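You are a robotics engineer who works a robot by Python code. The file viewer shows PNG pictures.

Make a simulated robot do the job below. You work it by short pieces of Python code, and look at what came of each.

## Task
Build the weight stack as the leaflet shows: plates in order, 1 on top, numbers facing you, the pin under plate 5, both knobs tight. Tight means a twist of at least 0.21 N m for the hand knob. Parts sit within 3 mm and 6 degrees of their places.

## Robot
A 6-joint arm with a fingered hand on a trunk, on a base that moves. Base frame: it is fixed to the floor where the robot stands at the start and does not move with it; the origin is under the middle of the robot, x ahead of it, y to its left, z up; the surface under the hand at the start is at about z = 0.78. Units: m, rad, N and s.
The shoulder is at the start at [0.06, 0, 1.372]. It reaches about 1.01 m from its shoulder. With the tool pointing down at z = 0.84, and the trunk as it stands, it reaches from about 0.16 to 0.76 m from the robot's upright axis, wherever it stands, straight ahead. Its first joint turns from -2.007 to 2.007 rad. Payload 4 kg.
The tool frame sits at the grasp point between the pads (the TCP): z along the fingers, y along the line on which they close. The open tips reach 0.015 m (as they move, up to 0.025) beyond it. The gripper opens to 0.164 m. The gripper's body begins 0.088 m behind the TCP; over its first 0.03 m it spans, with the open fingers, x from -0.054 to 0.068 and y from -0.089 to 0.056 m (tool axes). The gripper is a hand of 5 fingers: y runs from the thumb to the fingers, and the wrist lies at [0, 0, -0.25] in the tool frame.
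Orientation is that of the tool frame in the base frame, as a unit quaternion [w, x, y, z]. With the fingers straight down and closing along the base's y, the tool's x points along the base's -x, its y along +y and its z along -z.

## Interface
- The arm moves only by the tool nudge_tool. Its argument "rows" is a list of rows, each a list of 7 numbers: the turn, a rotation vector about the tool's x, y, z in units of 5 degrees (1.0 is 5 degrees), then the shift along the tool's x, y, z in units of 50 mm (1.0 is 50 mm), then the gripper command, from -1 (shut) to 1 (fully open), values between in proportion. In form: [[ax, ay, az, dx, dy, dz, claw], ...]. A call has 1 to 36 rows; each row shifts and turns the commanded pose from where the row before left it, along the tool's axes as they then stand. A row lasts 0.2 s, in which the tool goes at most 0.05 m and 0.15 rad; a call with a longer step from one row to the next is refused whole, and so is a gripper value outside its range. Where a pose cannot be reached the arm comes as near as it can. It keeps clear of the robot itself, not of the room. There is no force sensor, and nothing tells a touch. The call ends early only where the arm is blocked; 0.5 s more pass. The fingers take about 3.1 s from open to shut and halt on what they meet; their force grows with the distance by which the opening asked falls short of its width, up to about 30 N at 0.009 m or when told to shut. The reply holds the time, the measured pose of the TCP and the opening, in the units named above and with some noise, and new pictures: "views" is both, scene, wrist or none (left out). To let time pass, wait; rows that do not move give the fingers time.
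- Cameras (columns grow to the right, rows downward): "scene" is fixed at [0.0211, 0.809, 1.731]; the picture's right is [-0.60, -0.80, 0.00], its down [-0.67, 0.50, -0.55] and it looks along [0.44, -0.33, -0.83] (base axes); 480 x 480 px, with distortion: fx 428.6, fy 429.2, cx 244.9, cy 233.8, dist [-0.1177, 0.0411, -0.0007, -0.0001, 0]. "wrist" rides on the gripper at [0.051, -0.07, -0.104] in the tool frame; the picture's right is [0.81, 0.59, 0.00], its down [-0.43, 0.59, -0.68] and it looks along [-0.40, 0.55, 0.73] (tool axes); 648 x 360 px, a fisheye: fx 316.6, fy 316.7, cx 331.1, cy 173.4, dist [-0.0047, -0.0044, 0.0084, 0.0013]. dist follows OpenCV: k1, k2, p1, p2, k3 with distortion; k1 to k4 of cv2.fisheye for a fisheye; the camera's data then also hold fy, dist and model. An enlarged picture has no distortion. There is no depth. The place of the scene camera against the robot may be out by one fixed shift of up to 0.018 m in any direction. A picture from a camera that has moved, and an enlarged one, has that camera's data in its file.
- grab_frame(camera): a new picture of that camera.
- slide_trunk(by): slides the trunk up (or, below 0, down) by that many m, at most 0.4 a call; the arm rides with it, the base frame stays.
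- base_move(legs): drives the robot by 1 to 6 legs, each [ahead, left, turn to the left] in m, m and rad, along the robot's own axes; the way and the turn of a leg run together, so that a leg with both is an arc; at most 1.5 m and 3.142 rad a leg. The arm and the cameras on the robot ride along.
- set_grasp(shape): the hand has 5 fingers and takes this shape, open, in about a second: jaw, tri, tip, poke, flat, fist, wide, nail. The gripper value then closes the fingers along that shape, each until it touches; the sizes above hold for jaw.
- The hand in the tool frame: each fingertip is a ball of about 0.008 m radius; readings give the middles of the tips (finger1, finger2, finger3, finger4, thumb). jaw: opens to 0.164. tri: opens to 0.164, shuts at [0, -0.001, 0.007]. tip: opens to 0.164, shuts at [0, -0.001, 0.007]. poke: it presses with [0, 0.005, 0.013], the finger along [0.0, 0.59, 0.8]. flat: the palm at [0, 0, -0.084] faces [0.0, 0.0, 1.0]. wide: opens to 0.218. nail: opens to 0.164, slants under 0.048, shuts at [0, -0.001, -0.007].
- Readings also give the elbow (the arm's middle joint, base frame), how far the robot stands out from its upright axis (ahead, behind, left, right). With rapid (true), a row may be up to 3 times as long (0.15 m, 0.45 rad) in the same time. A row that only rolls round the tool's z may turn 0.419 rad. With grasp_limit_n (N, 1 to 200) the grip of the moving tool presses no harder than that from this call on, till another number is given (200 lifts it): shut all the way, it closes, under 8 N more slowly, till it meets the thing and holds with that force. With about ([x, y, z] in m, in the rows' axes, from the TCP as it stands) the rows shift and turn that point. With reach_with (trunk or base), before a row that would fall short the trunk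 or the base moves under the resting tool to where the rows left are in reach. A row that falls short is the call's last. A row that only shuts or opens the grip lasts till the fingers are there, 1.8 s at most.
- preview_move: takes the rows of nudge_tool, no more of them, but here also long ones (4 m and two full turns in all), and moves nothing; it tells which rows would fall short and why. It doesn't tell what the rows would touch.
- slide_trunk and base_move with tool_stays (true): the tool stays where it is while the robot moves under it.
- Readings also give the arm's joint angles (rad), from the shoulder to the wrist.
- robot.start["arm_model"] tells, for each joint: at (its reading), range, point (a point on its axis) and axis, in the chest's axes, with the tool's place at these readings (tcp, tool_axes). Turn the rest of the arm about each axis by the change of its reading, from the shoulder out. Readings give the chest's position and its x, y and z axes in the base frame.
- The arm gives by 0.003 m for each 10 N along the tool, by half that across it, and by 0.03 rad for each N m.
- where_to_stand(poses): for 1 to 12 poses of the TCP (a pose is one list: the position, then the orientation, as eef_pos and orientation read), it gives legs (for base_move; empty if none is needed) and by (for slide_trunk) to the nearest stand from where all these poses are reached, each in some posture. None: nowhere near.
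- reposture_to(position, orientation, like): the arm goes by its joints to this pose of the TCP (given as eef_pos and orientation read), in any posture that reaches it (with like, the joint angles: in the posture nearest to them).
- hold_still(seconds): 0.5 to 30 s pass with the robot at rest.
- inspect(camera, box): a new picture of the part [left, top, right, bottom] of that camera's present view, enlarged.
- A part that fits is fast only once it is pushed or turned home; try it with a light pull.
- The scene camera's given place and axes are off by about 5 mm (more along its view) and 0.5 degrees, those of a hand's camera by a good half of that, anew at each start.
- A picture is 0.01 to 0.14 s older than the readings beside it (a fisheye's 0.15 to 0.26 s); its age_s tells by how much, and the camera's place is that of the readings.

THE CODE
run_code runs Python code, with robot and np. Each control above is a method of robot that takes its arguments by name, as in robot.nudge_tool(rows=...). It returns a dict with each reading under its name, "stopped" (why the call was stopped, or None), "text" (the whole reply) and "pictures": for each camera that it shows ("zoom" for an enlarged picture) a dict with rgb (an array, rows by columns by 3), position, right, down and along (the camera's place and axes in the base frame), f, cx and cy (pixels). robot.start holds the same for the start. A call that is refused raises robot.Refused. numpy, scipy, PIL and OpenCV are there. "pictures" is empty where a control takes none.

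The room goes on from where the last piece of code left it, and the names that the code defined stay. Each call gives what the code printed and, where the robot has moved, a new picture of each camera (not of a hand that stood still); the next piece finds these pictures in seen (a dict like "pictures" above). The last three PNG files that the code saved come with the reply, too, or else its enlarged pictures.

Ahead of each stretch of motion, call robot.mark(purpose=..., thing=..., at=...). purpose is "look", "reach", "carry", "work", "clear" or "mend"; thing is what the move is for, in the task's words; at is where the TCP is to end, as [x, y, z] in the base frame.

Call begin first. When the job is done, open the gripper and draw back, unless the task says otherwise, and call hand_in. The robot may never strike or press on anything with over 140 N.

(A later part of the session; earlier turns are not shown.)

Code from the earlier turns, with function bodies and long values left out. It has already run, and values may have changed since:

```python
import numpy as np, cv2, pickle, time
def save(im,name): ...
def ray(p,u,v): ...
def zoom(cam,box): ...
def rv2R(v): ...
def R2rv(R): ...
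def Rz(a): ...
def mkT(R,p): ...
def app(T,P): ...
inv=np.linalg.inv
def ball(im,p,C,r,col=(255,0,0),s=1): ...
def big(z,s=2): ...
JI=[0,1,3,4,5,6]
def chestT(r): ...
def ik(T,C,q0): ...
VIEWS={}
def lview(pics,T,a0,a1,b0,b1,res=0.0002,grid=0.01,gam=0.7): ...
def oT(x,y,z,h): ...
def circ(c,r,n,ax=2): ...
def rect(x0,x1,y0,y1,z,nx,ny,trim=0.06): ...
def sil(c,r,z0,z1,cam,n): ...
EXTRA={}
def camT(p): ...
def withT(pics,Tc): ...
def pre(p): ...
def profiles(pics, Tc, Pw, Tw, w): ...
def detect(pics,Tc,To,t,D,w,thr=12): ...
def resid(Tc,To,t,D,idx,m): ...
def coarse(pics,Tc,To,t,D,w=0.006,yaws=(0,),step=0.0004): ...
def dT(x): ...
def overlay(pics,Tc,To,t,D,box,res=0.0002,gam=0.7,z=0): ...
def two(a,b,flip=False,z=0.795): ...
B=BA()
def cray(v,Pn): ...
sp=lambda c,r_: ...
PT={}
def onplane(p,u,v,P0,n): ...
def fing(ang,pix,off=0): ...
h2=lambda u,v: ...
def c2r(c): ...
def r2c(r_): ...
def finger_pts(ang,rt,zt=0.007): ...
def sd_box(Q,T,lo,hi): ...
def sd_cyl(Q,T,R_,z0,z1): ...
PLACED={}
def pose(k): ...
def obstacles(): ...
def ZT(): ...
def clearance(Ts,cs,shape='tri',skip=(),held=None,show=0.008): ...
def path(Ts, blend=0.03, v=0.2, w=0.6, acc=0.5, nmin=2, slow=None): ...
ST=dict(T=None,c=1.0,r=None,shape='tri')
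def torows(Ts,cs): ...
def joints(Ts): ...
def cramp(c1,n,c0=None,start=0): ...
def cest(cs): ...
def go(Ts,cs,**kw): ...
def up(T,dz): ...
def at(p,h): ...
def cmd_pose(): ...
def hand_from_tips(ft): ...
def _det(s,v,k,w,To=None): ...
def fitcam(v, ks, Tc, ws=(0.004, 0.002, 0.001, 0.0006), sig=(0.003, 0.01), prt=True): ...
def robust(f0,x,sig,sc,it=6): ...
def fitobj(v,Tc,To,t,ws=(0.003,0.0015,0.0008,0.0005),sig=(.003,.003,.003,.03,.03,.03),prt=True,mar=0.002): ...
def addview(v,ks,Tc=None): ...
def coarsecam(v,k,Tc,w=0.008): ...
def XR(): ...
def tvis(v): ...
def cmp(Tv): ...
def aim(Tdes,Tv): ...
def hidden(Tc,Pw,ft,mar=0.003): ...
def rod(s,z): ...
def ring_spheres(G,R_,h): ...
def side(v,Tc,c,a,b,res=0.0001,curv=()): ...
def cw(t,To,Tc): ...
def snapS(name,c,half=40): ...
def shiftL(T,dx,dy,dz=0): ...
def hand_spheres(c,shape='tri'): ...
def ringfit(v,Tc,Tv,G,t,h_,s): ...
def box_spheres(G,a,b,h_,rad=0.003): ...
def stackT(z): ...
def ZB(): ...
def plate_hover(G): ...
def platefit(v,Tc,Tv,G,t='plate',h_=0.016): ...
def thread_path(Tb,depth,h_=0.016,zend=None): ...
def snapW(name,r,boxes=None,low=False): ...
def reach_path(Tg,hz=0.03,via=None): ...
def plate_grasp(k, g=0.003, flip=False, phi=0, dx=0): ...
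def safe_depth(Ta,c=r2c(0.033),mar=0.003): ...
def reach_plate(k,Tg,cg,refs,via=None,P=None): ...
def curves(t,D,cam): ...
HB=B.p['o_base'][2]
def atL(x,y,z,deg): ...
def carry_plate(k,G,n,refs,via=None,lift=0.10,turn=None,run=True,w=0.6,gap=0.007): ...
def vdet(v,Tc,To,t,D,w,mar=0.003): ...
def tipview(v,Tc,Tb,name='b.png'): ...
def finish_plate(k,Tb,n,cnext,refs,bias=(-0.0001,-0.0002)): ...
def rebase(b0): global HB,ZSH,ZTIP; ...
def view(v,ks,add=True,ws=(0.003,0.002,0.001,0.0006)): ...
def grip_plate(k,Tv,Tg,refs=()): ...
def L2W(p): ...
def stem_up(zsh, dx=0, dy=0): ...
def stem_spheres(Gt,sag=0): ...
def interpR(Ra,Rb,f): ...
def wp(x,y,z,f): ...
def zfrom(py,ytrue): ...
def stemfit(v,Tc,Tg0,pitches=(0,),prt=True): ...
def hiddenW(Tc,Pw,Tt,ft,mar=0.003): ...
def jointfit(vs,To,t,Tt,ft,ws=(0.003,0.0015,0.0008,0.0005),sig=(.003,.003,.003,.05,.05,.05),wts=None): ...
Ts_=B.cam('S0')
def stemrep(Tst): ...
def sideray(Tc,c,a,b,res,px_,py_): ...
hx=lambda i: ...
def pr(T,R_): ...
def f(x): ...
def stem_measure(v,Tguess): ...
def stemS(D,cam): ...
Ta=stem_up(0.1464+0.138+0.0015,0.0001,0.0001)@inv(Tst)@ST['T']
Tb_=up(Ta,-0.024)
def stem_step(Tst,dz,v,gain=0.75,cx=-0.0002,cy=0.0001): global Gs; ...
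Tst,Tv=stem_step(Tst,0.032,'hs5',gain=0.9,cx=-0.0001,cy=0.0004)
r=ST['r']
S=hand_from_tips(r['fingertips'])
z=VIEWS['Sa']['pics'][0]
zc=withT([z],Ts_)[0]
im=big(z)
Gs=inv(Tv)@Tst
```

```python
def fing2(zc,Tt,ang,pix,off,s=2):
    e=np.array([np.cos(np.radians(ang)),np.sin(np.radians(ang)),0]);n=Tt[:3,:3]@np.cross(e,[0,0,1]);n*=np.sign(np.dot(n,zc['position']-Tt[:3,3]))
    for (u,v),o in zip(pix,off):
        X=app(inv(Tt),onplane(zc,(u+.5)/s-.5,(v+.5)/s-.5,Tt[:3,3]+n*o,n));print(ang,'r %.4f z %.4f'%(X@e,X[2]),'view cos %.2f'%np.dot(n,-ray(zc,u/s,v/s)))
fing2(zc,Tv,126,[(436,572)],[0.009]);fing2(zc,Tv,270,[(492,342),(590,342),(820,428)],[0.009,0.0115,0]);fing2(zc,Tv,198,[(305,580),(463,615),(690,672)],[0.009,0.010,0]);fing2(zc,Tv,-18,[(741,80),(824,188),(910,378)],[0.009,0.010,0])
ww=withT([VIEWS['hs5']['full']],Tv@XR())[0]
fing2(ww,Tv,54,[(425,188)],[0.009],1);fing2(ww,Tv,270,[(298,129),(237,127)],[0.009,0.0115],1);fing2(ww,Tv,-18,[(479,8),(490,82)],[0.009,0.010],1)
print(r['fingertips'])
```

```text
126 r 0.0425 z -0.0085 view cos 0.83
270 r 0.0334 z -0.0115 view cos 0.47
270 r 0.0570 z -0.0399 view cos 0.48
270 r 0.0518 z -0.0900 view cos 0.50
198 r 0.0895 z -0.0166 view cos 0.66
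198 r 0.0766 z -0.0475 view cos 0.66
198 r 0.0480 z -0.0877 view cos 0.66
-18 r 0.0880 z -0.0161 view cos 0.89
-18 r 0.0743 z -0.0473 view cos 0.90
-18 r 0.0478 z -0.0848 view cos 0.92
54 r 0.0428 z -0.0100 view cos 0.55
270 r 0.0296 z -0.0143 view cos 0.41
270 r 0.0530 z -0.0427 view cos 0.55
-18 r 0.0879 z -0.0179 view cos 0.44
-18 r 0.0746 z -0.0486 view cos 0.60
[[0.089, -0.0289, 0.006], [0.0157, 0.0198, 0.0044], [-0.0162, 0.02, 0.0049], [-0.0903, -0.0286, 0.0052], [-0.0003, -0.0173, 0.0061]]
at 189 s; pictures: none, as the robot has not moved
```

```python
def finger_pts(ang,rt,zt=0.007):
    b=np.array([0.0475,-0.087]);tip=np.array([rt,zt if zt<0 else 0.006]);L1,L2,L3=0.048,0.034,0.023
    if zt<0: u=(tip-b)/np.linalg.norm(tip-b)
    else: a=np.radians(np.interp(rt,[0.008,0.026,0.045,0.093],[-42,-42,-22,15]));u=np.array([np.sin(a),np.cos(a)])
    dip=tip-L3*u;d=dip-b;D=min(np.linalg.norm(d),L1+L2-1e-5);d=d/np.linalg.norm(d)
    a=(L1**2-L2**2+D*D)/(2*D);h=np.sqrt(max(L1**2-a*a,0));pip=b+a*d+h*np.array([d[1],-d[0]])
    Q=np.vstack([np.linspace(b,pip,7)[:-1],np.linspace(pip,dip,5)[:-1],np.linspace(dip,tip,4)]);e=np.radians(ang)
    return np.c_[Q[:,0]*np.cos(e),Q[:,0]*np.sin(e),Q[:,1],np.r_[np.full(10,0.0105),np.full(3,0.0095),0.008]]
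print(finger_pts(0,0.0257)[[6,10],:],finger_pts(0,0.0173)[[6,10],:])
for rt in(0.026,0.035,0.043): clearance([up(Tv,-0.0125)],[r2c(rt)],'tri',show=0.012)
Td=stem_up(0.1992-0.001,-0.0002,0.0002);d=inv(Tst)@Td
Ta=Tst@mkT(rv2R(0.5*R2rv(d[:3,:3])),0.5*d[:3,3])@inv(Tst)@ST['T'];Tb_=up(Ta,-0.012)
r=go(path([ST['T'],Ta,Tb_],0.002,v=0.03),-1.0);print(r['fingertips'])
robot.mark(purpose='clear',thing='selector stem',at=[float(a) for a in shiftL(Tb_,0,-0.05,0.02)[:3,3]])
r=go([Tb_],r2c(0.042));print(r['fingertips'])
PLACED['stem']=stem_up(0.1464)
Tst,Tv=stem_measure('rs',stem_up(0.1464))
```

```text
[[ 0.0585  0.     -0.0403  0.0105]
 [ 0.0411  0.     -0.0111  0.0095]] [[ 0.0518  0.     -0.0392  0.0105]
 [ 0.0327  0.     -0.0111  0.0095]]
clear: p1/f3 5.1@0, p1/f2 5.3@0 (1 rows)
clear: p1/f2 1.6@0, p1/f3 1.9@0, rodR/f2 9.2@0, rodL/f3 10.1@0, tipR/f2 11.2@0 (1 rows)
clear: p1/f3 -1.1@0, p1/f2 -0.6@0, rodR/f2 5.8@0, rodL/f3 6.2@0, tipR/f2 7.8@0, tipL/f3 8.2@0 (1 rows)
t 190.4 pos [0.5518, 0.5349, 0.9875] off(tool) mm [-0.2  2.6  0.2] mrad [-3.  0. -0.] w 0.033 stopped None
[[0.089, -0.0289, 0.006], [0.0157, 0.0198, 0.0044], [-0.0162, 0.02, 0.0049], [-0.0903, -0.0286, 0.0052], [-0.0003, -0.0173, 0.0061]]
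t 195.6 pos [0.5505, 0.5355, 0.9955] off(tool) mm [-1.2 -5.5 -0.4] mrad [-3.  0. -0.] w 0.0725 stopped None
[[0.1134, -0.0366, -0.0104], [0.0267, 0.0381, 0.0072], [-0.0267, 0.0378, 0.0067], [-0.1122, -0.0372, -0.0113], [-0.0007, -0.0415, 0.0076]]
[  0.    0.4  -0.2 -17.5  21.    5.9   0.9  -0.6  -0.6   1.4   0.9  -1.5] [30, 48, 60, 19] med 0.14
seen-cmd (tool) mm [-0.1 -5.1  1.1] mrad [ 0.1  1.8 -1.3] | read-cmd [-1.2 -5.5 -0.4] [-3.  0. -0.]
tip centre [ 0.46 -2.72  8.4 ] shoulder [ -0.32   0.18 146.37] rot mrad [-21.   -5.9 -17.5]
at 196 s; pictures: scene, wrist, a.png
```

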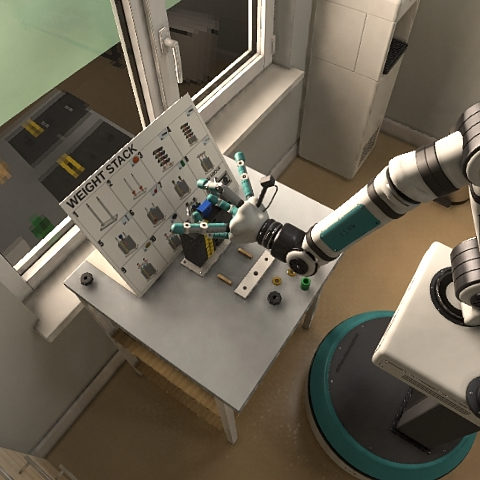

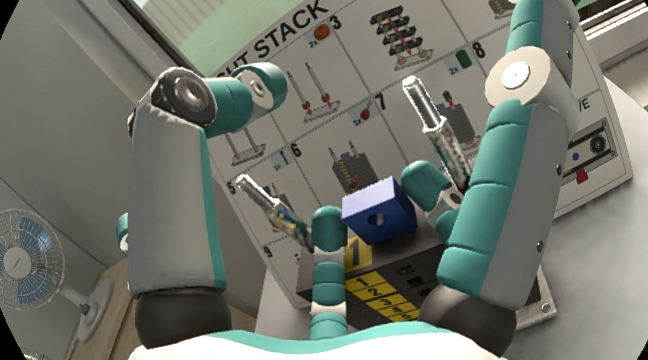

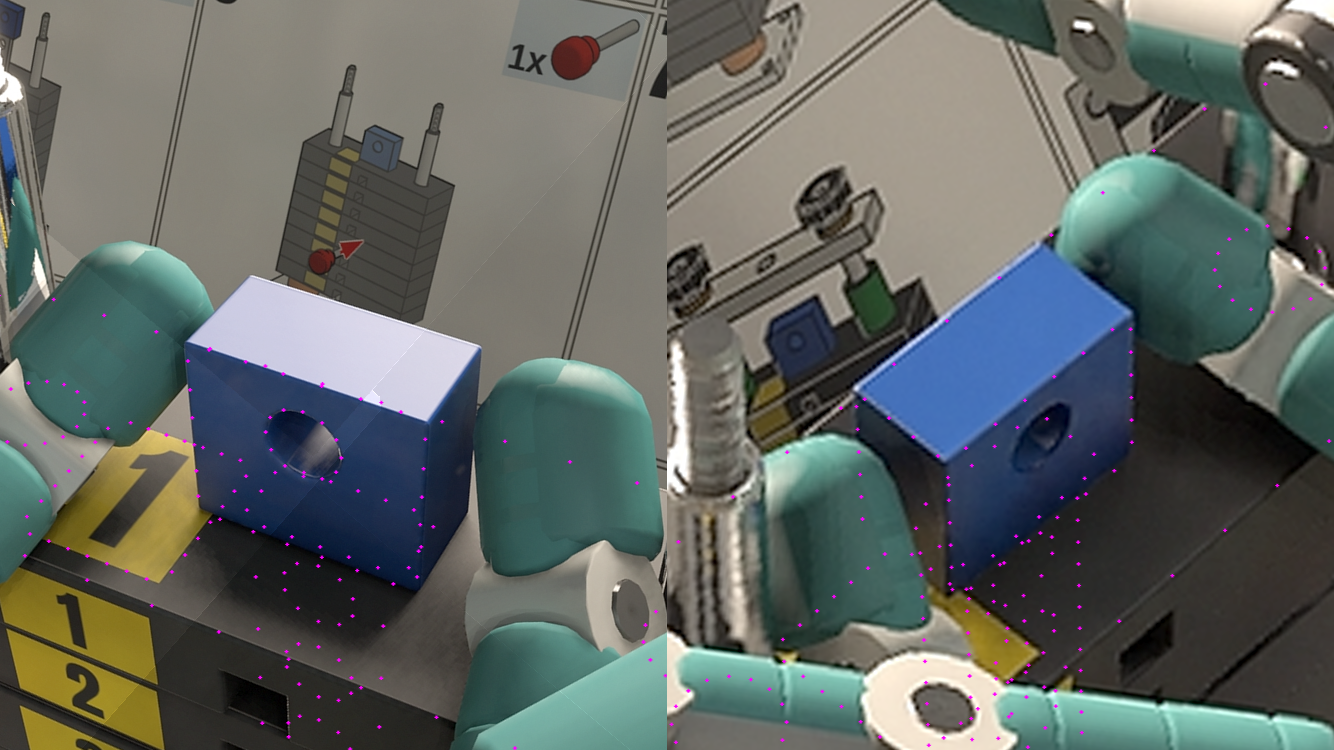

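```python
def side2(v,c,a,b,res=0.0001,extra=()):
    Tc=B.cam(v);d=c-Tc[:3,3];d/=np.linalg.norm(d);x=np.cross(d,[0,0,1]);x/=np.linalg.norm(x)
    n=np.cross(x,[0,0,1]);Tp=mkT(np.array([x,[0,0,1],n]).T,c)
    pics=VIEWS[v]['pics']+([VIEWS[v]['full']] if not v.startswith('S') else [])
    print(v,'elev %.0f dist %.3f'%(np.degrees(np.arcsin(-d[2])),np.linalg.norm(c-Tc[:3,3])))
    return lview(withT(pics,Tc),Tp,-a,a,-b,b*0.45,res,grid=0.01,gam=0.8)
c=PT['pin'].copy();print(c,c[2]-ZT())
ims=[side2(v,c,0.022,0.085,0.00015) for v in('S0','v3','v7','v5','vp4')]
save(np.hstack(ims),'a.png')
zz=zoom('scene',[160,180,184,204]);save(big(zz),'b.png')
```

```text
[0.3593 0.3618 0.8537] 0.07392752412045234
S0 elev 58 dist 1.026
v3 elev 20 dist 0.295
v7 elev 13 dist 0.373
v5 elev 42 dist 0.119
vp4 elev 15 dist 0.311
at 196 s; pictures: a.png, b.png
```

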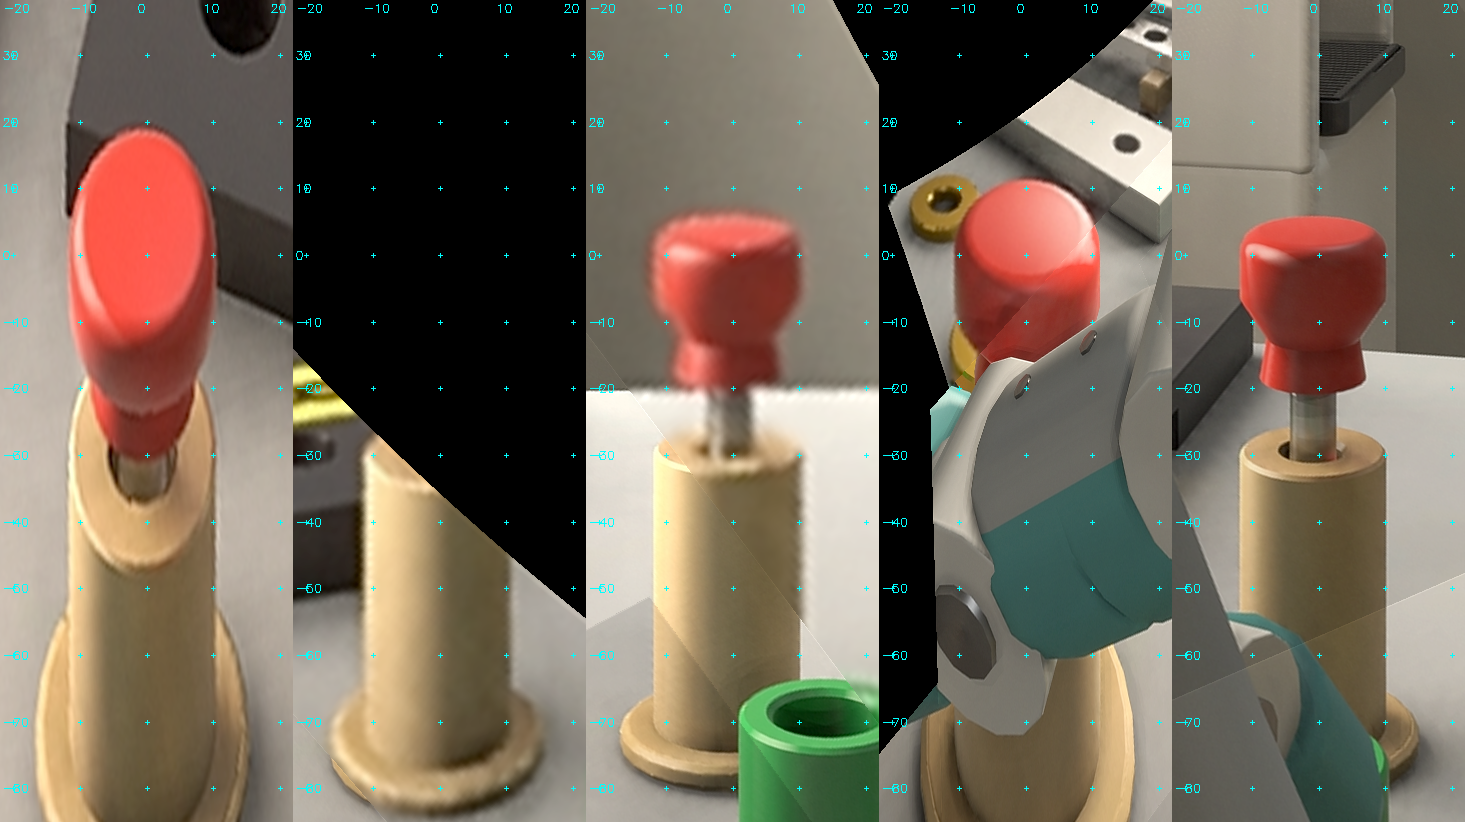

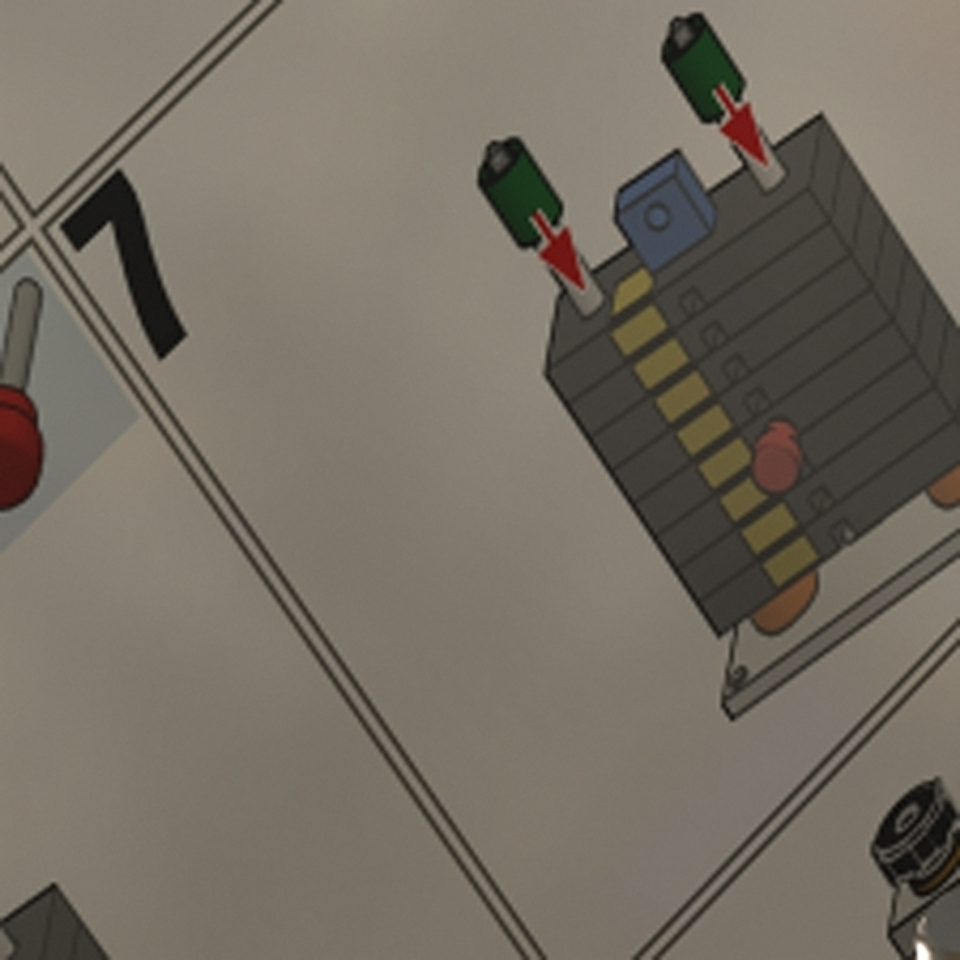

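```python
# pin frame: origin at the middle of the head's flat end, z out of that end
def pinc(D,cam):
    return sil([0,0],0.011,-0.0085,-0.002,cam,6)+sil([0,0],0.0035,-0.032,-0.024,cam,5)
EXTRA['pinh']=pinc
EXTRA['holder']=lambda D,cam:sil([0,0],0.011,0.008,0.04,cam,12)
Tp=oT(*PT['pin'][:2],ZT()+0.0774,HB);Tho=oT(*PT['pin'][:2],ZT(),HB)
def multifit(vs,To,t,sig,ws=(0.002,0.001,0.0006)):
    D=B.D();x=np.zeros(6)
    for w in ws:
        ob=[(B.cam(v),)+vdet(v,B.cam(v),To@dT(x),t,D,w) for v in vs]
        f0=lambda x:np.concatenate([resid(Tc,To@dT(x),t,D,idx,m) for Tc,idx,m in ob]);x=robust(f0,x,np.array(sig),w/2)
    print(t,(x*1000).round(1),'+-',(robust.sd*1000).round(1),[len(o[1]) for o in ob]);return To@dT(x)
sg=(.003,.003,1e-5,1e-5,1e-5,1e-5)
Tp=multifit(['S0','v1','v2','v5','vp4'],Tp,'pinh',sg);Tho=multifit(['S0','v3','vp4'],Tho,'holder',sg)
print(app(inv(B.obj('base')),Tp[:3,3]),app(inv(B.obj('base')),Tho[:3,3]))
PT['pin']=Tp[:3,3]-[0,0,0.0035]
# groove under plate 5, from stored views of the stack's front
Tf=B.obj('base')@mkT(np.array([[1,0,0],[0,0,1],[0,-1,0.]]).T,[0,-0.0235,0])
snapS('Sg',L2W([0,-0.0235,0.07]),25)
Tc4=fitcam('rp1',['stem','sl1','bar','rodtop'],B.cam('rp1'),prt=False) if False else None
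save(np.hstack([lview(withT(VIEWS['Sg']['pics'],Ts_),Tf,-.04,.02,0.01,0.15,0.00015,grid=0.01,gam=0.5),lview(withT(VIEWS['rs']['pics'],Tv@XR()),Tf,-.04,.02,0.01,0.15,0.00015,grid=0.01,gam=0.5),lview(withT(VIEWS['vs']['pics'],B.cam('vs')),Tf,-.04,.02,0.01,0.15,0.00015,grid=0.01,gam=0.5)]),'a.png')
tilt=np.radians(5)
Tpg=atL(0,0,0,90);Tpg[:3,3]=Tp[:3,3]-[0,0,0.0058];Tpg=Tpg@mkT(rv2R([tilt,0,0]),[0,0,0])@mkT(np.eye(3),[0,0,-0.006])
Gp=inv(Tpg)@Tp
def pin_at(y,x=0,z=0.0707,roll=0):   # y: place of the head's flat end
    R=np.array([[0,0,1],[-1,0,0],[0,-1,0.]]).T
    return B.obj('base')@mkT(R@Rz(roll),[x,y,z])
Tin=pin_at(-0.0235-0.022)@inv(Gp);print(inv(B.obj('base'))@Tin)
```

```text
pinh [-0.5  0.6  0.   0.   0.  -0. ] +- [0.1 0.1 0.  0.  0.  0. ] [17, 12, 12, 0, 6]
holder [-0.2  0.7  0.  -0.  -0.  -0. ] +- [2.1 0.6 0.  0.  0.  0. ] [24, 0, 0]
[ 0.0998 -0.2451  0.0701] [ 0.1001 -0.2449 -0.0073]
[[ 1.      0.      0.     -0.    ]
 [-0.      0.0872  0.9962 -0.0457]
 [-0.     -0.9962  0.0872  0.0702]
 [ 0.      0.      0.      1.    ]]
at 196 s; pictures: a.png
```

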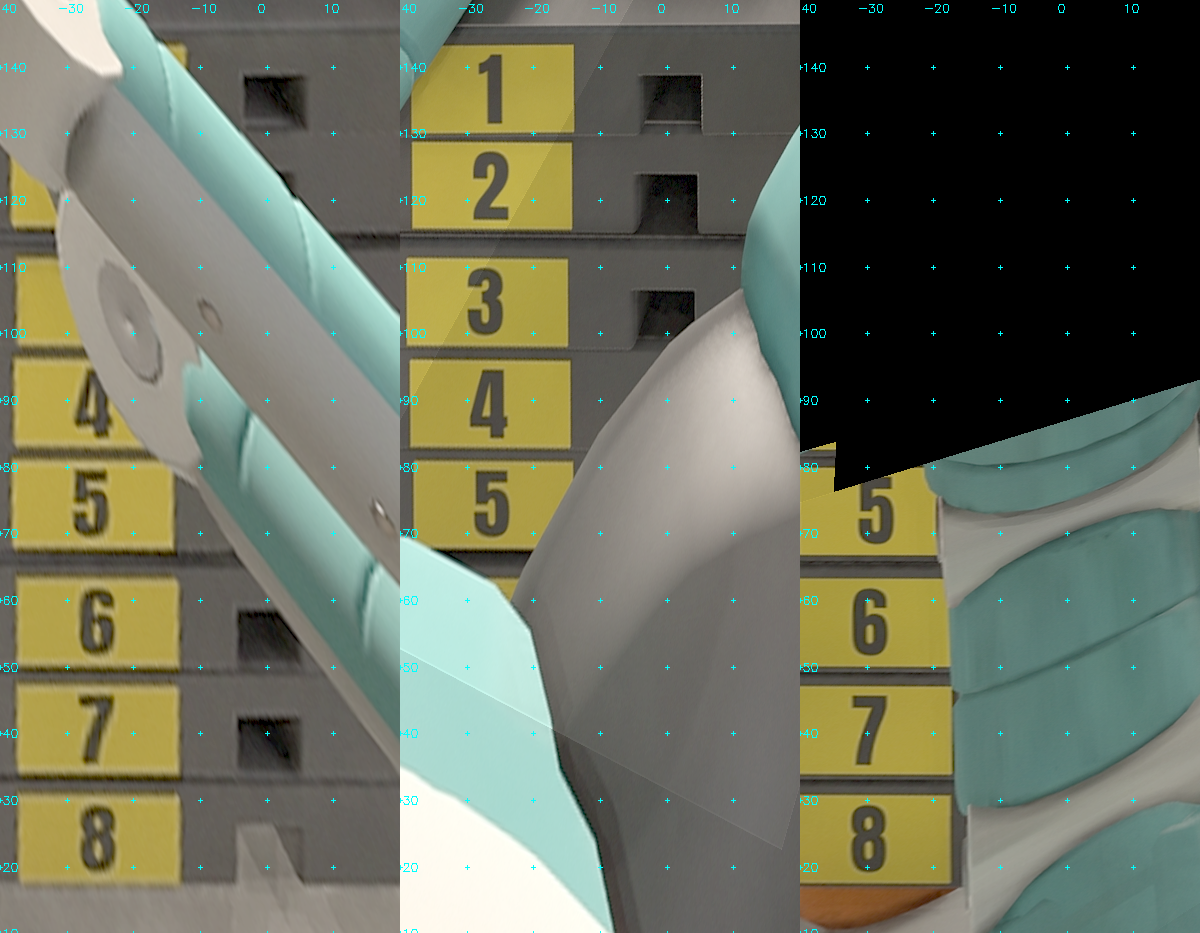

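```python
tilt=np.radians(-6)
Tpg=atL(0,0,0,90);Tpg[:3,3]=Tp[:3,3]-[0,0,0.006];Tpg=Tpg@mkT(rv2R([tilt,0,0]),[0,0,0])@mkT(np.eye(3),[0,0,-0.006])
Gp=inv(Tpg)@Tp
Tin=pin_at(-0.0235-0.022)@inv(Gp);Tpre_in=pin_at(-0.0235-0.022-0.052-0.006)@inv(Gp);print((inv(B.obj('base'))@Tin)[:3,2])
cp=r2c(0.026)
for T in(Tin,Tpre_in): clearance([T],[cp],'tri',show=0.016)
Tcur=ST['T'];Tph=up(Tpg,0.03)
def mid(Ta,Tb,f,x,y,z): p=L2W([x,y,0]);return mkT(interpR(Ta[:3,:3],Tb[:3,:3],f),[p[0],p[1],z])
W=[Tcur,up(Tcur,0.02),shiftL(Tcur,0,-0.055,0.022),mid(Tcur,Tpg,0.45,0.05,-0.14,0.98),mid(Tcur,Tpg,0.93,0.096,-0.235,0.925),Tph]
P=path(W,0.025,w=0.65,acc=0.4,slow=[(0,0.02,0.06)])
clearance(P,[r2c(0.042)]*len(P),'tri',show=0.012)
C=chestT(ST['r']);q00=np.array(ST['r']['joint angles'])[JI]
W2=[Tpg,up(Tpg,0.065),mid(Tpg,Tpre_in,0.5,0.06,-0.17,0.92),mid(Tpg,Tpre_in,0.92,0.008,-0.115,0.872),Tpre_in]
P2=path(W2,0.03,w=0.65,acc=0.4)
for zc in(0.991,1.03):
    C2=C.copy();C2[2,3]=zc;q=q00;print(zc)
    for T in P[::3]+[Tph]+P2[::2]+[Tpre_in,Tin]:
        q,e=ik(T,C2,q);print(q.round(2),round(e,4))
```

```text
[ 0.      0.9945 -0.1045]
clear: p3/th 5.3@0, p4/th 5.3@0, p7/f3 10.1@0, p6/f2 10.1@0, p7/f2 10.1@0, p6/f3 10.2@0, p5/th 12.1@0, p2/th 12.8@0, sup1/f2 12.9@0 (1 rows)
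clear: bar/f2 13.3@0, bar/f3 13.3@0, kn1/palm 14.1@0 (1 rows)
clear: head/f2 1.2@0, head/f3 2.0@0, rodL/f3 6.7@0, rodR/f2 7.2@0, p1/f2 7.7@0, p1/f3 8.2@0, tipL/f3 8.7@0, tipR/f2 9.2@0 (23 rows)
0.991
[-0.46  0.26  2.38 -2.67  1.18 -0.23] 0.0
[-0.53  0.13  2.51 -2.59  1.19 -0.26] 0.0
[-0.65 -0.02  2.52 -2.13  0.98 -0.35] 0.0
[-0.67 -0.14  2.47 -1.61  0.84 -0.57] 0.0
[-0.61 -0.22  2.41 -1.09  0.79 -0.85] 0.0
[-0.49 -0.25  2.36 -0.61  0.81 -1.11] 0.0
[-0.31 -0.25  2.33 -0.19  0.89 -1.35] 0.0
[-0.13 -0.17  2.35  0.1   0.93 -1.52] 0.0
[-0.11 -0.15  2.36  0.13  0.92 -1.53] 0.0
[-0.11 -0.11  2.38  0.14  0.86 -1.55] 0.0
[-0.13 -0.21  2.32  0.1   1.01 -1.51] 0.0
[-0.27 -0.23  2.34 -0.12  0.89 -1.4 ] 0.0
[-0.4  -0.23  2.39 -0.4   0.78 -1.25] 0.0
[-0.52 -0.21  2.43 -0.74  0.71 -1.04] 0.0
[-0.6  -0.17  2.49 -1.14  0.7  -0.78] 0.0
[-0.67 -0.06  2.55 -1.58  0.75 -0.45] 0.0
[-0.71  0.11  2.57 -1.94  0.91 -0.22] 0.0047
[-0.7   0.3   2.57 -2.23  1.14 -0.09] 0.0061
[-0.64  0.47  2.56 -2.47  1.36 -0.05] 0.0
[-0.63  0.5   2.55 -2.5   1.39 -0.06] 0.0
[-0.52  0.54  2.42 -2.6   1.31 -0.1 ] 0.0
1.03
[-0.46  0.38  2.37 -2.68  1.27 -0.18] 0.0
[-0.53  0.26  2.51 -2.61  1.3  -0.19] 0.0
[-0.65  0.09  2.53 -2.19  1.05 -0.22] 0.0
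[-0.67 -0.05  2.5  -1.73  0.85 -0.4 ] 0.0
[-0.61 -0.14  2.45 -1.21  0.74 -0.69] 0.0
[-0.49 -0.19  2.41 -0.68  0.72 -1.01] 0.0
[-0.31 -0.19  2.39 -0.21  0.78 -1.32] 0.0
[-0.13 -0.09  2.4   0.11  0.81 -1.54] 0.0
[-0.11 -0.07  2.4   0.14  0.81 -1.56] 0.0
[-0.11 -0.03  2.42  0.15  0.75 -1.57] 0.0
[-0.13 -0.14  2.37  0.1   0.89 -1.52] 0.0
[-0.27 -0.16  2.4  -0.13  0.77 -1.38] 0.0
[-0.4  -0.16  2.43 -0.45  0.67 -1.17] 0.0
[-0.52 -0.13  2.48 -0.85  0.63 -0.9 ] 0.0
[-0.6  -0.07  2.52 -1.29  0.65 -0.58] 0.0
[-0.67  0.06  2.56 -1.72  0.77 -0.26] 0.0
[-0.71  0.25  2.57 -2.04  0.97 -0.07] 0.003
[-0.69  0.44  2.56 -2.3   1.22  0.02] 0.0
[-0.64  0.6   2.52 -2.48  1.41  0.  ] 0.0039
[-0.63  0.61  2.51 -2.5   1.41 -0.02] 0.0089
[-0.52  0.67  2.38 -2.61  1.38 -0.05] 0.0
at 196 s; pictures: none, as the robot has not moved
```

```python
import inspect as _i
np.set_printoptions(precision=4,suppress=True,linewidth=160)
Bs=B.obj('base'); Bi=np.linalg.inv(Bs)
def Lp(T): return (Bi@T)[:3,3]*1000
print(len(P),len(P2))
for T in P: print('P',Lp(T),(Bi@T)[:3,2],(Bi@T)[:3,1])
for T in P2: print('P2',Lp(T),(Bi@T)[:3,2],(Bi@T)[:3,1])
for n in ['Tp','Tpg','Tph','Tin','Tpre_in']:
    print(n); print(Bi@globals()[n])
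print(Gp)
print(joints(P2))
import dis
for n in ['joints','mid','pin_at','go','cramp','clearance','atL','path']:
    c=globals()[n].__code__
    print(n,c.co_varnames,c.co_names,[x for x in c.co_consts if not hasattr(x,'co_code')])
```

```text
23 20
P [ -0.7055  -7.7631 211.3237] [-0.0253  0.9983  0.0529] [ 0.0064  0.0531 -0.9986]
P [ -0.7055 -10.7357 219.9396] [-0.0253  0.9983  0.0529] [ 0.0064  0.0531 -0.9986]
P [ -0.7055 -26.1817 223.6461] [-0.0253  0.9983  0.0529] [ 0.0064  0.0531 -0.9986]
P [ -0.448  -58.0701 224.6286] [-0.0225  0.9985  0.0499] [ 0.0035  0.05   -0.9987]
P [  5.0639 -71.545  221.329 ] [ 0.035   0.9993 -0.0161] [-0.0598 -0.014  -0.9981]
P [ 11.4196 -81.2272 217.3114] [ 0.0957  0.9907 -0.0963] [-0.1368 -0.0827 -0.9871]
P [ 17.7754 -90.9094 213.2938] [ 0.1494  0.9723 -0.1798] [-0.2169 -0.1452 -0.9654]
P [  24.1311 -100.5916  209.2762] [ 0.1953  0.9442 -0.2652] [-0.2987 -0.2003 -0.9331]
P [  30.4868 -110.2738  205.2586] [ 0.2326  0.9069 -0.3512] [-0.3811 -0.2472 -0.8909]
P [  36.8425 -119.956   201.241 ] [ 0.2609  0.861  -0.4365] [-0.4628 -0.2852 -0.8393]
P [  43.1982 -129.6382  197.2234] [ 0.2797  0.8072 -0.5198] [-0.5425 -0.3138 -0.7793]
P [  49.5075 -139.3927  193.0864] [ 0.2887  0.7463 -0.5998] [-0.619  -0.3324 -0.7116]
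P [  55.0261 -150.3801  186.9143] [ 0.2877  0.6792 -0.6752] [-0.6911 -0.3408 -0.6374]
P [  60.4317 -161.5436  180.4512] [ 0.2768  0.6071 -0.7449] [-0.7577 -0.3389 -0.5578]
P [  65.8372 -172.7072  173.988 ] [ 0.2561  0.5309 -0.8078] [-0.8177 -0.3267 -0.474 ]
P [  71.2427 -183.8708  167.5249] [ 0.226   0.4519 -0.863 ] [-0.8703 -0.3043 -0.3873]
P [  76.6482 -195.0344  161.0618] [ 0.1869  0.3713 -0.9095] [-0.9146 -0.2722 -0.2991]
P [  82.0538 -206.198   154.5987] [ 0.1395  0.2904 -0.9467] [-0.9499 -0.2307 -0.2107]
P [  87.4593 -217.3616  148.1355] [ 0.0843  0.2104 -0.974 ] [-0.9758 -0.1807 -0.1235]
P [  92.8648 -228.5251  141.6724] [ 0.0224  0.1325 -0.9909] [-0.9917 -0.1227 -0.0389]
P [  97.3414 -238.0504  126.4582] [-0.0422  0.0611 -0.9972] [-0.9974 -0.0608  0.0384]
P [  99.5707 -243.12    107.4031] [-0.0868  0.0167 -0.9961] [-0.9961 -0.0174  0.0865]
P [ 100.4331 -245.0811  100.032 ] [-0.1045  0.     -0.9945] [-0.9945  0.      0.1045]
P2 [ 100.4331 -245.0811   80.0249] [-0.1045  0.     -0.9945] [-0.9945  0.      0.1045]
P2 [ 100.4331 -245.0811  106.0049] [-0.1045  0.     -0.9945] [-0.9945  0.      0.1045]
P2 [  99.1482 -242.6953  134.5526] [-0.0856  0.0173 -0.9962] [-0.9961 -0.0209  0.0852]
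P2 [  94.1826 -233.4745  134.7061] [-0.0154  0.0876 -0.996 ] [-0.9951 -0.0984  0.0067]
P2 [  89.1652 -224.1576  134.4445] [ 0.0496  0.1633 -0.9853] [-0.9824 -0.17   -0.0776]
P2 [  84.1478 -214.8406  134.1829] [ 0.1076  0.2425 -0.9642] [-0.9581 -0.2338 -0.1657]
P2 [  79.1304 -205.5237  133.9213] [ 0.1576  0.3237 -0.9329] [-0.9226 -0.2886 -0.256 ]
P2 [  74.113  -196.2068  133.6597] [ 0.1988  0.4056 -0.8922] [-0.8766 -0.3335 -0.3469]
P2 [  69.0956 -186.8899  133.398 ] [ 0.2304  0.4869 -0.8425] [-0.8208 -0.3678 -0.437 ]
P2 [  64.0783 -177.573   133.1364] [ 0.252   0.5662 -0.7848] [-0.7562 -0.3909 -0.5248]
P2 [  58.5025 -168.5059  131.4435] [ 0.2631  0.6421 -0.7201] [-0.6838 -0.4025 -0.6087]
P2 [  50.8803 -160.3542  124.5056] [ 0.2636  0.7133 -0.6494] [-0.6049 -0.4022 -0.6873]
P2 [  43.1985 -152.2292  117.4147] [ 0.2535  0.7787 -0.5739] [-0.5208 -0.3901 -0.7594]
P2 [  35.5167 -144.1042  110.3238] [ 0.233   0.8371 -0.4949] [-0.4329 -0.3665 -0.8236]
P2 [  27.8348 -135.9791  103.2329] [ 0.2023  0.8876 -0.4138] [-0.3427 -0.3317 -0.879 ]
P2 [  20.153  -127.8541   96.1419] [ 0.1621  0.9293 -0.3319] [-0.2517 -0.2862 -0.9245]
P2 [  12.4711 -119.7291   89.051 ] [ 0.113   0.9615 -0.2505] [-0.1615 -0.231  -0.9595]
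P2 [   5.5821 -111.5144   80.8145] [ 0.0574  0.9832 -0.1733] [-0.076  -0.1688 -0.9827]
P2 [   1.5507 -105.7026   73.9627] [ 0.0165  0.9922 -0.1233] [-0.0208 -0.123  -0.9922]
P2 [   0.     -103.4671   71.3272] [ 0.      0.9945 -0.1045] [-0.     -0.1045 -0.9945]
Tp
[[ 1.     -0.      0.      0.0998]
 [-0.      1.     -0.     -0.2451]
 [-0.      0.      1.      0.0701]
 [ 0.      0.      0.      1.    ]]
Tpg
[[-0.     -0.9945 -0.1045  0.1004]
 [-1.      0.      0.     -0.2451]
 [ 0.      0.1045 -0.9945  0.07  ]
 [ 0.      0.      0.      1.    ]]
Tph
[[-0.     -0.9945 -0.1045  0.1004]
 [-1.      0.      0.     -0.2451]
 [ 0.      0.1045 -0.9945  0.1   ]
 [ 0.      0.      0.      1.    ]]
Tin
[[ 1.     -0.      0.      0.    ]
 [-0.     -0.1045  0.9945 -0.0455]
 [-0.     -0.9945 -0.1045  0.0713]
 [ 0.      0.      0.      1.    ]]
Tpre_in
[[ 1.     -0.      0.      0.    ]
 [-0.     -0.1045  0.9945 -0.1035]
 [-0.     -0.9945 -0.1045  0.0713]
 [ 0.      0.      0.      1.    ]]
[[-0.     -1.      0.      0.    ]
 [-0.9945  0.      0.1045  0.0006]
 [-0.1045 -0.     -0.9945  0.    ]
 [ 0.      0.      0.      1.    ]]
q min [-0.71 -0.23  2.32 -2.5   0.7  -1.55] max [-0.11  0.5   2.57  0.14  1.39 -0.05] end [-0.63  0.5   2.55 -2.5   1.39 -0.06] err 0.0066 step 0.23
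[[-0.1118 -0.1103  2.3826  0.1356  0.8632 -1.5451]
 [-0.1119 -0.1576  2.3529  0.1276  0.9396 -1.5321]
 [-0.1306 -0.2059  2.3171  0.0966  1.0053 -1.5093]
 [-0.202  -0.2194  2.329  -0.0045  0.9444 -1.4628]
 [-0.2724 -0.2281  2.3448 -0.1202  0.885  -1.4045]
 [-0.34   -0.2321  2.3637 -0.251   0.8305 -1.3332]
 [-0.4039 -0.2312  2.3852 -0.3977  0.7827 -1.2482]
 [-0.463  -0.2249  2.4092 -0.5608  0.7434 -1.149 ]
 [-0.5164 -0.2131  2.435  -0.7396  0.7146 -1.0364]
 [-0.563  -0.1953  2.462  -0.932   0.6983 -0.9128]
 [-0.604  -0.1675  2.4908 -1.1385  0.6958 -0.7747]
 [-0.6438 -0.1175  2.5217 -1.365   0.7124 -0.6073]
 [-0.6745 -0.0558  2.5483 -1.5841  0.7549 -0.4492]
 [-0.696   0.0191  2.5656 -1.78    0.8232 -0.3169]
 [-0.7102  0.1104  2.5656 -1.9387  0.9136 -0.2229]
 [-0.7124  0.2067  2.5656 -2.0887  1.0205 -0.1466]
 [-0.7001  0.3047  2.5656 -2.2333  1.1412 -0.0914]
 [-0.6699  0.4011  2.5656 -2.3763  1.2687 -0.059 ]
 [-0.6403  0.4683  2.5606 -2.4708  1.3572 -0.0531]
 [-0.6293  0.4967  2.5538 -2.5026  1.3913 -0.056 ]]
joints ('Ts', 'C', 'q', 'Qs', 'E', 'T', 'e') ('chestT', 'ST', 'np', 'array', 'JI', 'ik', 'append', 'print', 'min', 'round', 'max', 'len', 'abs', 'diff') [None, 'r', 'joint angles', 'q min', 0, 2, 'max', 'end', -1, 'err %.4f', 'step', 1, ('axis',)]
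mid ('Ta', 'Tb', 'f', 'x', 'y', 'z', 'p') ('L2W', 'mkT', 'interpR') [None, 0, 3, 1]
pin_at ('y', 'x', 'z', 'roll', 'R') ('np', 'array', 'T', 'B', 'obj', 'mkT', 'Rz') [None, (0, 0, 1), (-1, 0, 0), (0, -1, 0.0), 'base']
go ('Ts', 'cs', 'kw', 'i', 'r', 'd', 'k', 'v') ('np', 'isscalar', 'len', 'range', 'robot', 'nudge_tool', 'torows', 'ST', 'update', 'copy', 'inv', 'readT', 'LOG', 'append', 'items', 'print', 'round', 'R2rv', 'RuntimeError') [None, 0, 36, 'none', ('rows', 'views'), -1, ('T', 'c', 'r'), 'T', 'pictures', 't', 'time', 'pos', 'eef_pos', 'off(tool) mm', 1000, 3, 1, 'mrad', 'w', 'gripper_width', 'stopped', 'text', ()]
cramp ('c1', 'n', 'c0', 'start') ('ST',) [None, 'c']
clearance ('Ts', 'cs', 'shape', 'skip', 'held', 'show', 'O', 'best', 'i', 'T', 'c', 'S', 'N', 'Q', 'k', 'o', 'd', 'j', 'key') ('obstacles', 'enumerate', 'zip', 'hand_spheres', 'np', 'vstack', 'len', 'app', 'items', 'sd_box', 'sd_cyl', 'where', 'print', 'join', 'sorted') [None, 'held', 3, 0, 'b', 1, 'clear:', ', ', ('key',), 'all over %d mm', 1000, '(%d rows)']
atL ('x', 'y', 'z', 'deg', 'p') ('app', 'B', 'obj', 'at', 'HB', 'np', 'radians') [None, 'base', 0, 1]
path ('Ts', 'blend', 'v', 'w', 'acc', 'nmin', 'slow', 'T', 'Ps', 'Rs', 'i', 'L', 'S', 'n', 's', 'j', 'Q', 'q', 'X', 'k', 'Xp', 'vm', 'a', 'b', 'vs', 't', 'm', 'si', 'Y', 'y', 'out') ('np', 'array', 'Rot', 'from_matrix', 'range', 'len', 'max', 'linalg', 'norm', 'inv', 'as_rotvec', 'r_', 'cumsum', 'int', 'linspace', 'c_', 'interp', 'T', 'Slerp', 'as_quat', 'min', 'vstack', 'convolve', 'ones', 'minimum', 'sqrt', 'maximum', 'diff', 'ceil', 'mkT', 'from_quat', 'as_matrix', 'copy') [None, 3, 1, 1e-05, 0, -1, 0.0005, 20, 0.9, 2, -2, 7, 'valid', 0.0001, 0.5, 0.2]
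at 196 s; pictures: none, as the robot has not moved
```

```python
from PIL import Image
a=robot.grab_frame(camera='scene')['pictures']['scene']
b=robot.grab_frame(camera='wrist')['pictures']['wrist']
Image.fromarray(a['rgb']).resize((960,960),Image.LANCZOS).save('/tmp/a.png')
Image.fromarray(b['rgb']).resize((1296,720),Image.LANCZOS).save('/tmp/b.png')
```

```text
at 196 s; pictures: a.png, b.png
```

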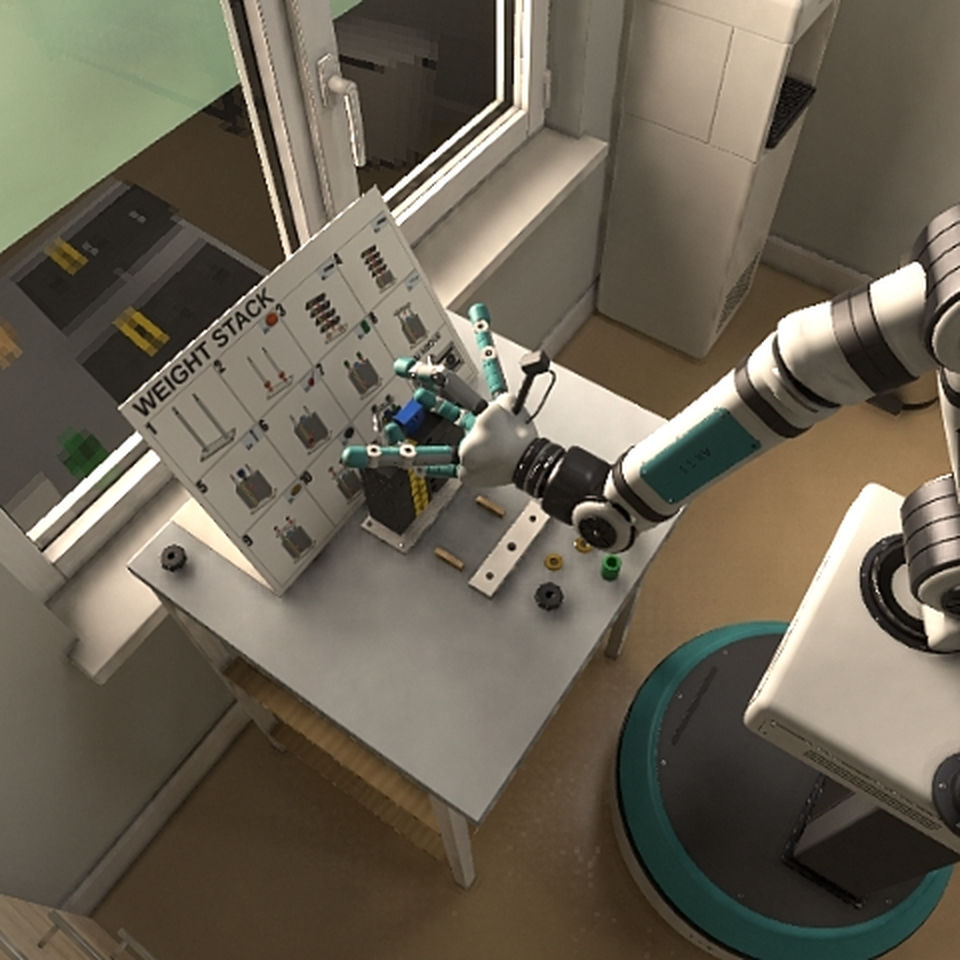

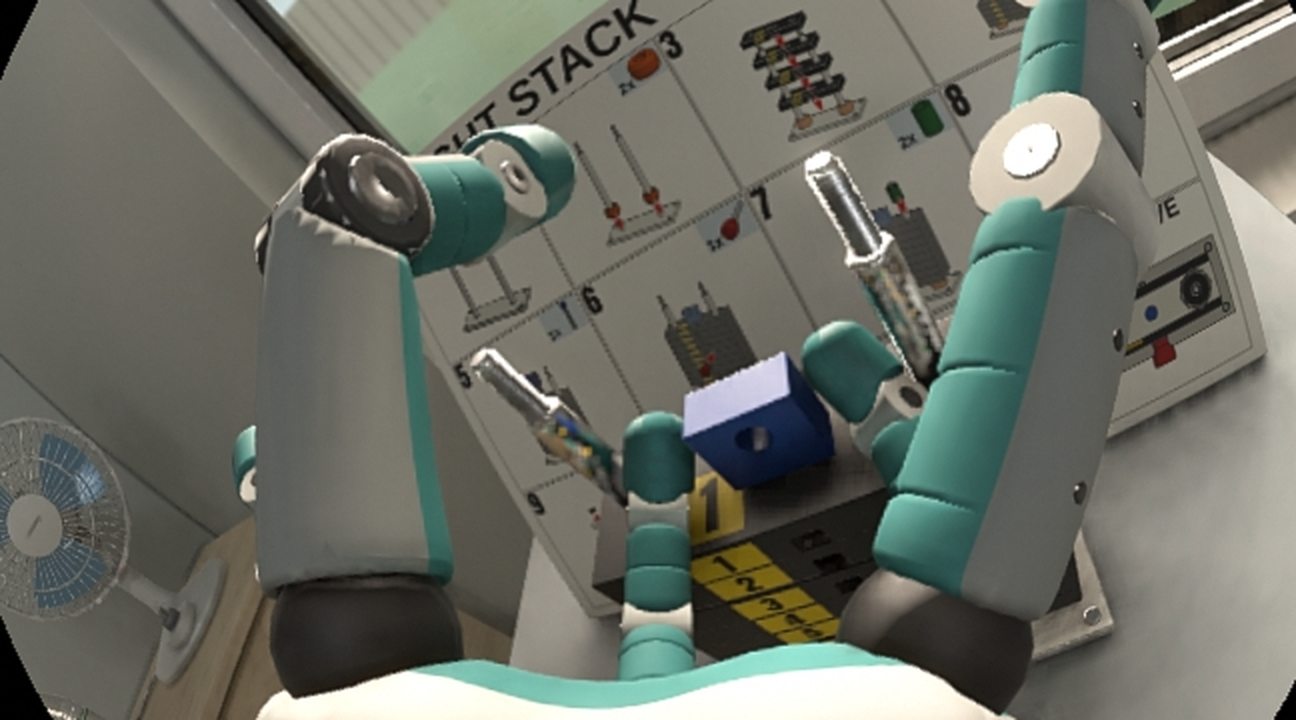

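```python
print(Lp(mid(Tpg,Tpre_in,0.5,0.03,-0.16,0.125)))
def tryP2(ws):
    Q=path([Tpg,up(Tpg,0.058)]+ws+[Tpre_in],blend=0.03,v=0.16,w=0.6)
    joints(Q); return Q
P2=tryP2([mid(Tpg,Tpre_in,0.45,0.045,-0.165,0.130),mid(Tpg,Tpre_in,0.80,-0.004,-0.118,0.092)])
print(len(P2))
for T in P2:
    Tq=Bi@T@Gp
    print(Lp(T),'tip',(Tq@np.array([0,0,-0.074,1]))[:3]*1000)
print(PLACED.keys())
print(obstacles().keys())
clearance(P,cramp(cp,len(P),start=5),shape='tri',skip=('pin',))
```

```text
[  30.     -160.     -662.0762]
q min [-0.8  -0.17  0.03 -2.46  0.13 -1.54] max [-0.11  2.71  2.46  0.14  1.41  1.  ] end [-0.73  1.94  0.03 -1.83  1.41 -1.11] err 0.3623 step 0.73
59
[ 100.4331 -245.0811   81.6647] tip [  99.8059 -245.0811    7.6976]
[ 100.4331 -245.0811  110.4524] tip [  99.8059 -245.0811   36.4853]
[  99.4596 -243.6748  114.2317] tip [  99.5359 -242.9706   40.2653]
[  97.2561 -240.4915   83.0359] tip [  98.8992 -238.1692    9.1208]
[  95.0517 -237.307    51.8149] tip [  98.225  -233.3343  -21.9799]
[  92.8473 -234.1225   20.594 ] tip [  97.5114 -228.47    -53.0119]
[  90.643  -230.9379  -10.6269] tip [  96.7563 -223.5787  -83.9754]
[  88.4386 -227.7534  -41.8479] tip [  95.9578 -218.6628 -114.8708]
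[  86.2342 -224.5688  -73.0688] tip [  95.1138 -213.7248 -145.6986]
[  84.0298 -221.3843 -104.2897] tip [  94.2223 -208.7671 -176.4593]
[  81.8255 -218.1998 -135.5107] tip [  93.2817 -203.7922 -207.1536]
[  79.6211 -215.0152 -166.7316] tip [  92.29   -198.8026 -237.7821]
[  77.4167 -211.8307 -197.9525] tip [  91.2456 -193.8008 -268.3458]
[  75.2123 -208.6461 -229.1735] tip [  90.1468 -188.7895 -298.8456]
[  73.008  -205.4616 -260.3944] tip [  88.9922 -183.7711 -329.2824]
[  70.8036 -202.2771 -291.6153] tip [  87.7802 -178.7483 -359.6574]
[  68.5992 -199.0925 -322.8362] tip [  86.5094 -173.7235 -389.9717]
[  66.3949 -195.908  -354.0572] tip [  85.1785 -168.6995 -420.2267]
[  64.1905 -192.7234 -385.2781] tip [  83.7864 -163.6788 -450.4236]
[  61.9861 -189.5389 -416.499 ] tip [  82.3317 -158.6639 -480.564 ]
[  59.7817 -186.3544 -447.72  ] tip [  80.8136 -153.6575 -510.6494]
[  57.5774 -183.1698 -478.9409] tip [  79.2311 -148.6621 -540.6812]
[  55.373  -179.9853 -510.1618] tip [  77.5832 -143.6803 -570.6613]
[  53.1686 -176.8007 -541.3828] tip [  75.8691 -138.7145 -600.5913]
[  50.9642 -173.6162 -572.6037] tip [  74.0883 -133.7672 -630.4731]
[  48.7599 -170.4317 -603.8246] tip [  72.2401 -128.8411 -660.3085]
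[  46.5555 -167.2471 -635.0456] tip [  70.3239 -123.9384 -690.0996]
[  42.5863 -162.7022 -658.4685] tip [  66.6833 -116.5878 -711.0454]
[  34.7925 -155.2091 -664.9922] tip [  58.9909 -104.0863 -712.6621]
[  26.9064 -147.6449 -671.108 ] tip [  50.5292  -91.8207 -713.5009]
[  19.0203 -140.0807 -677.2237] tip [  41.3933  -79.9856 -714.0959]
[  11.1342 -132.5165 -683.3395] tip [  31.6007  -68.6402 -714.5241]
[   3.2481 -124.9522 -689.4552] tip [  21.1779  -57.8372 -714.8643]
[  -3.3407 -118.5108 -689.5166] tip [  11.9224  -49.0731 -709.9363]
[  -3.8226 -117.3553 -661.0771] tip [  10.7124  -47.411  -680.2622]
[  -3.6584 -116.7588 -629.623 ] tip [  10.367   -46.4866 -647.9704]
[  -3.4942 -116.1624 -598.1688] tip [  10.0101  -45.5755 -615.6805]
[  -3.3301 -115.566  -566.7146] tip [   9.6418  -44.678  -583.3929]
[  -3.1659 -114.9695 -535.2605] tip [   9.2623  -43.7941 -551.1076]
[  -3.0017 -114.3731 -503.8063] tip [   8.8719  -42.9239 -518.825 ]
[  -2.8376 -113.7766 -472.3521] tip [   8.4705  -42.0674 -486.5453]
[  -2.6734 -113.1802 -440.898 ] tip [   8.0585  -41.2248 -454.2688]
[  -2.5092 -112.5837 -409.4438] tip [   7.636   -40.3961 -421.9957]
[  -2.3451 -111.9873 -377.9896] tip [   7.2031  -39.5814 -389.7262]
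[  -2.1809 -111.3908 -346.5355] tip [   6.76    -38.7807 -357.4606]
[  -2.0167 -110.7944 -315.0813] tip [   6.307   -37.9941 -325.1991]
[  -1.8526 -110.1979 -283.6272] tip [   5.8441  -37.2217 -292.9419]
[  -1.6884 -109.6015 -252.173 ] tip [   5.3716  -36.4635 -260.6894]
[  -1.5242 -109.005  -220.7188] tip [   4.8897  -35.7196 -228.4417]
[  -1.3601 -108.4086 -189.2647] tip [   4.3985  -34.99   -196.199 ]
[  -1.1959 -107.8121 -157.8105] tip [   3.8983  -34.2748 -163.9617]
[  -1.0317 -107.2157 -126.3563] tip [   3.3893  -33.5739 -131.7299]
[  -0.8676 -106.6192  -94.9022] tip [  2.8715 -32.8875 -99.5038]
[  -0.7034 -106.0228  -63.448 ] tip [  2.3454 -32.2155 -67.2838]
[  -0.5393 -105.4263  -31.9938] tip [  1.811  -31.5579 -35.0699]
[  -0.3751 -104.8299   -0.5397] tip [  1.2685 -30.9149  -2.8625]
[  -0.2109 -104.2335   30.9145] tip [  0.7182 -30.2863  29.3382]
[  -0.0607 -103.6877   59.6966] tip [  0.208  -29.7238  58.7975]
[   0.     -103.4671   71.3272] tip [  0.  -29.5  70.7]
dict_keys(['bu1', 'bu2', 'p8', 'p7', 'p6', 'p5', 'p4', 'p3', 'p2', 'p1', 'stem'])
dict_keys(['p6', 'p5', 'p3', 'p7', 'p4', 'p1', 'p2', 'p8', 'bar', 'base', 'bu1', 'bu2', 'sl1', 'sl2', 'wa1', 'wa2', 'kn1', 'kn2', 'stem', 'head', 'sup0', 'sup1', 'rodL', 'tipL', 'rodR', 'tipR', 'table', 'board', 'holder', 'holderfoot', 'pin'])
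clear: head/f2 1.2@0, head/f3 2.0@0, rodL/f3 6.7@0, rodR/f2 7.2@0, p1/f2 7.7@0 (23 rows)
at 196 s; pictures: none, as the robot has not moved
```

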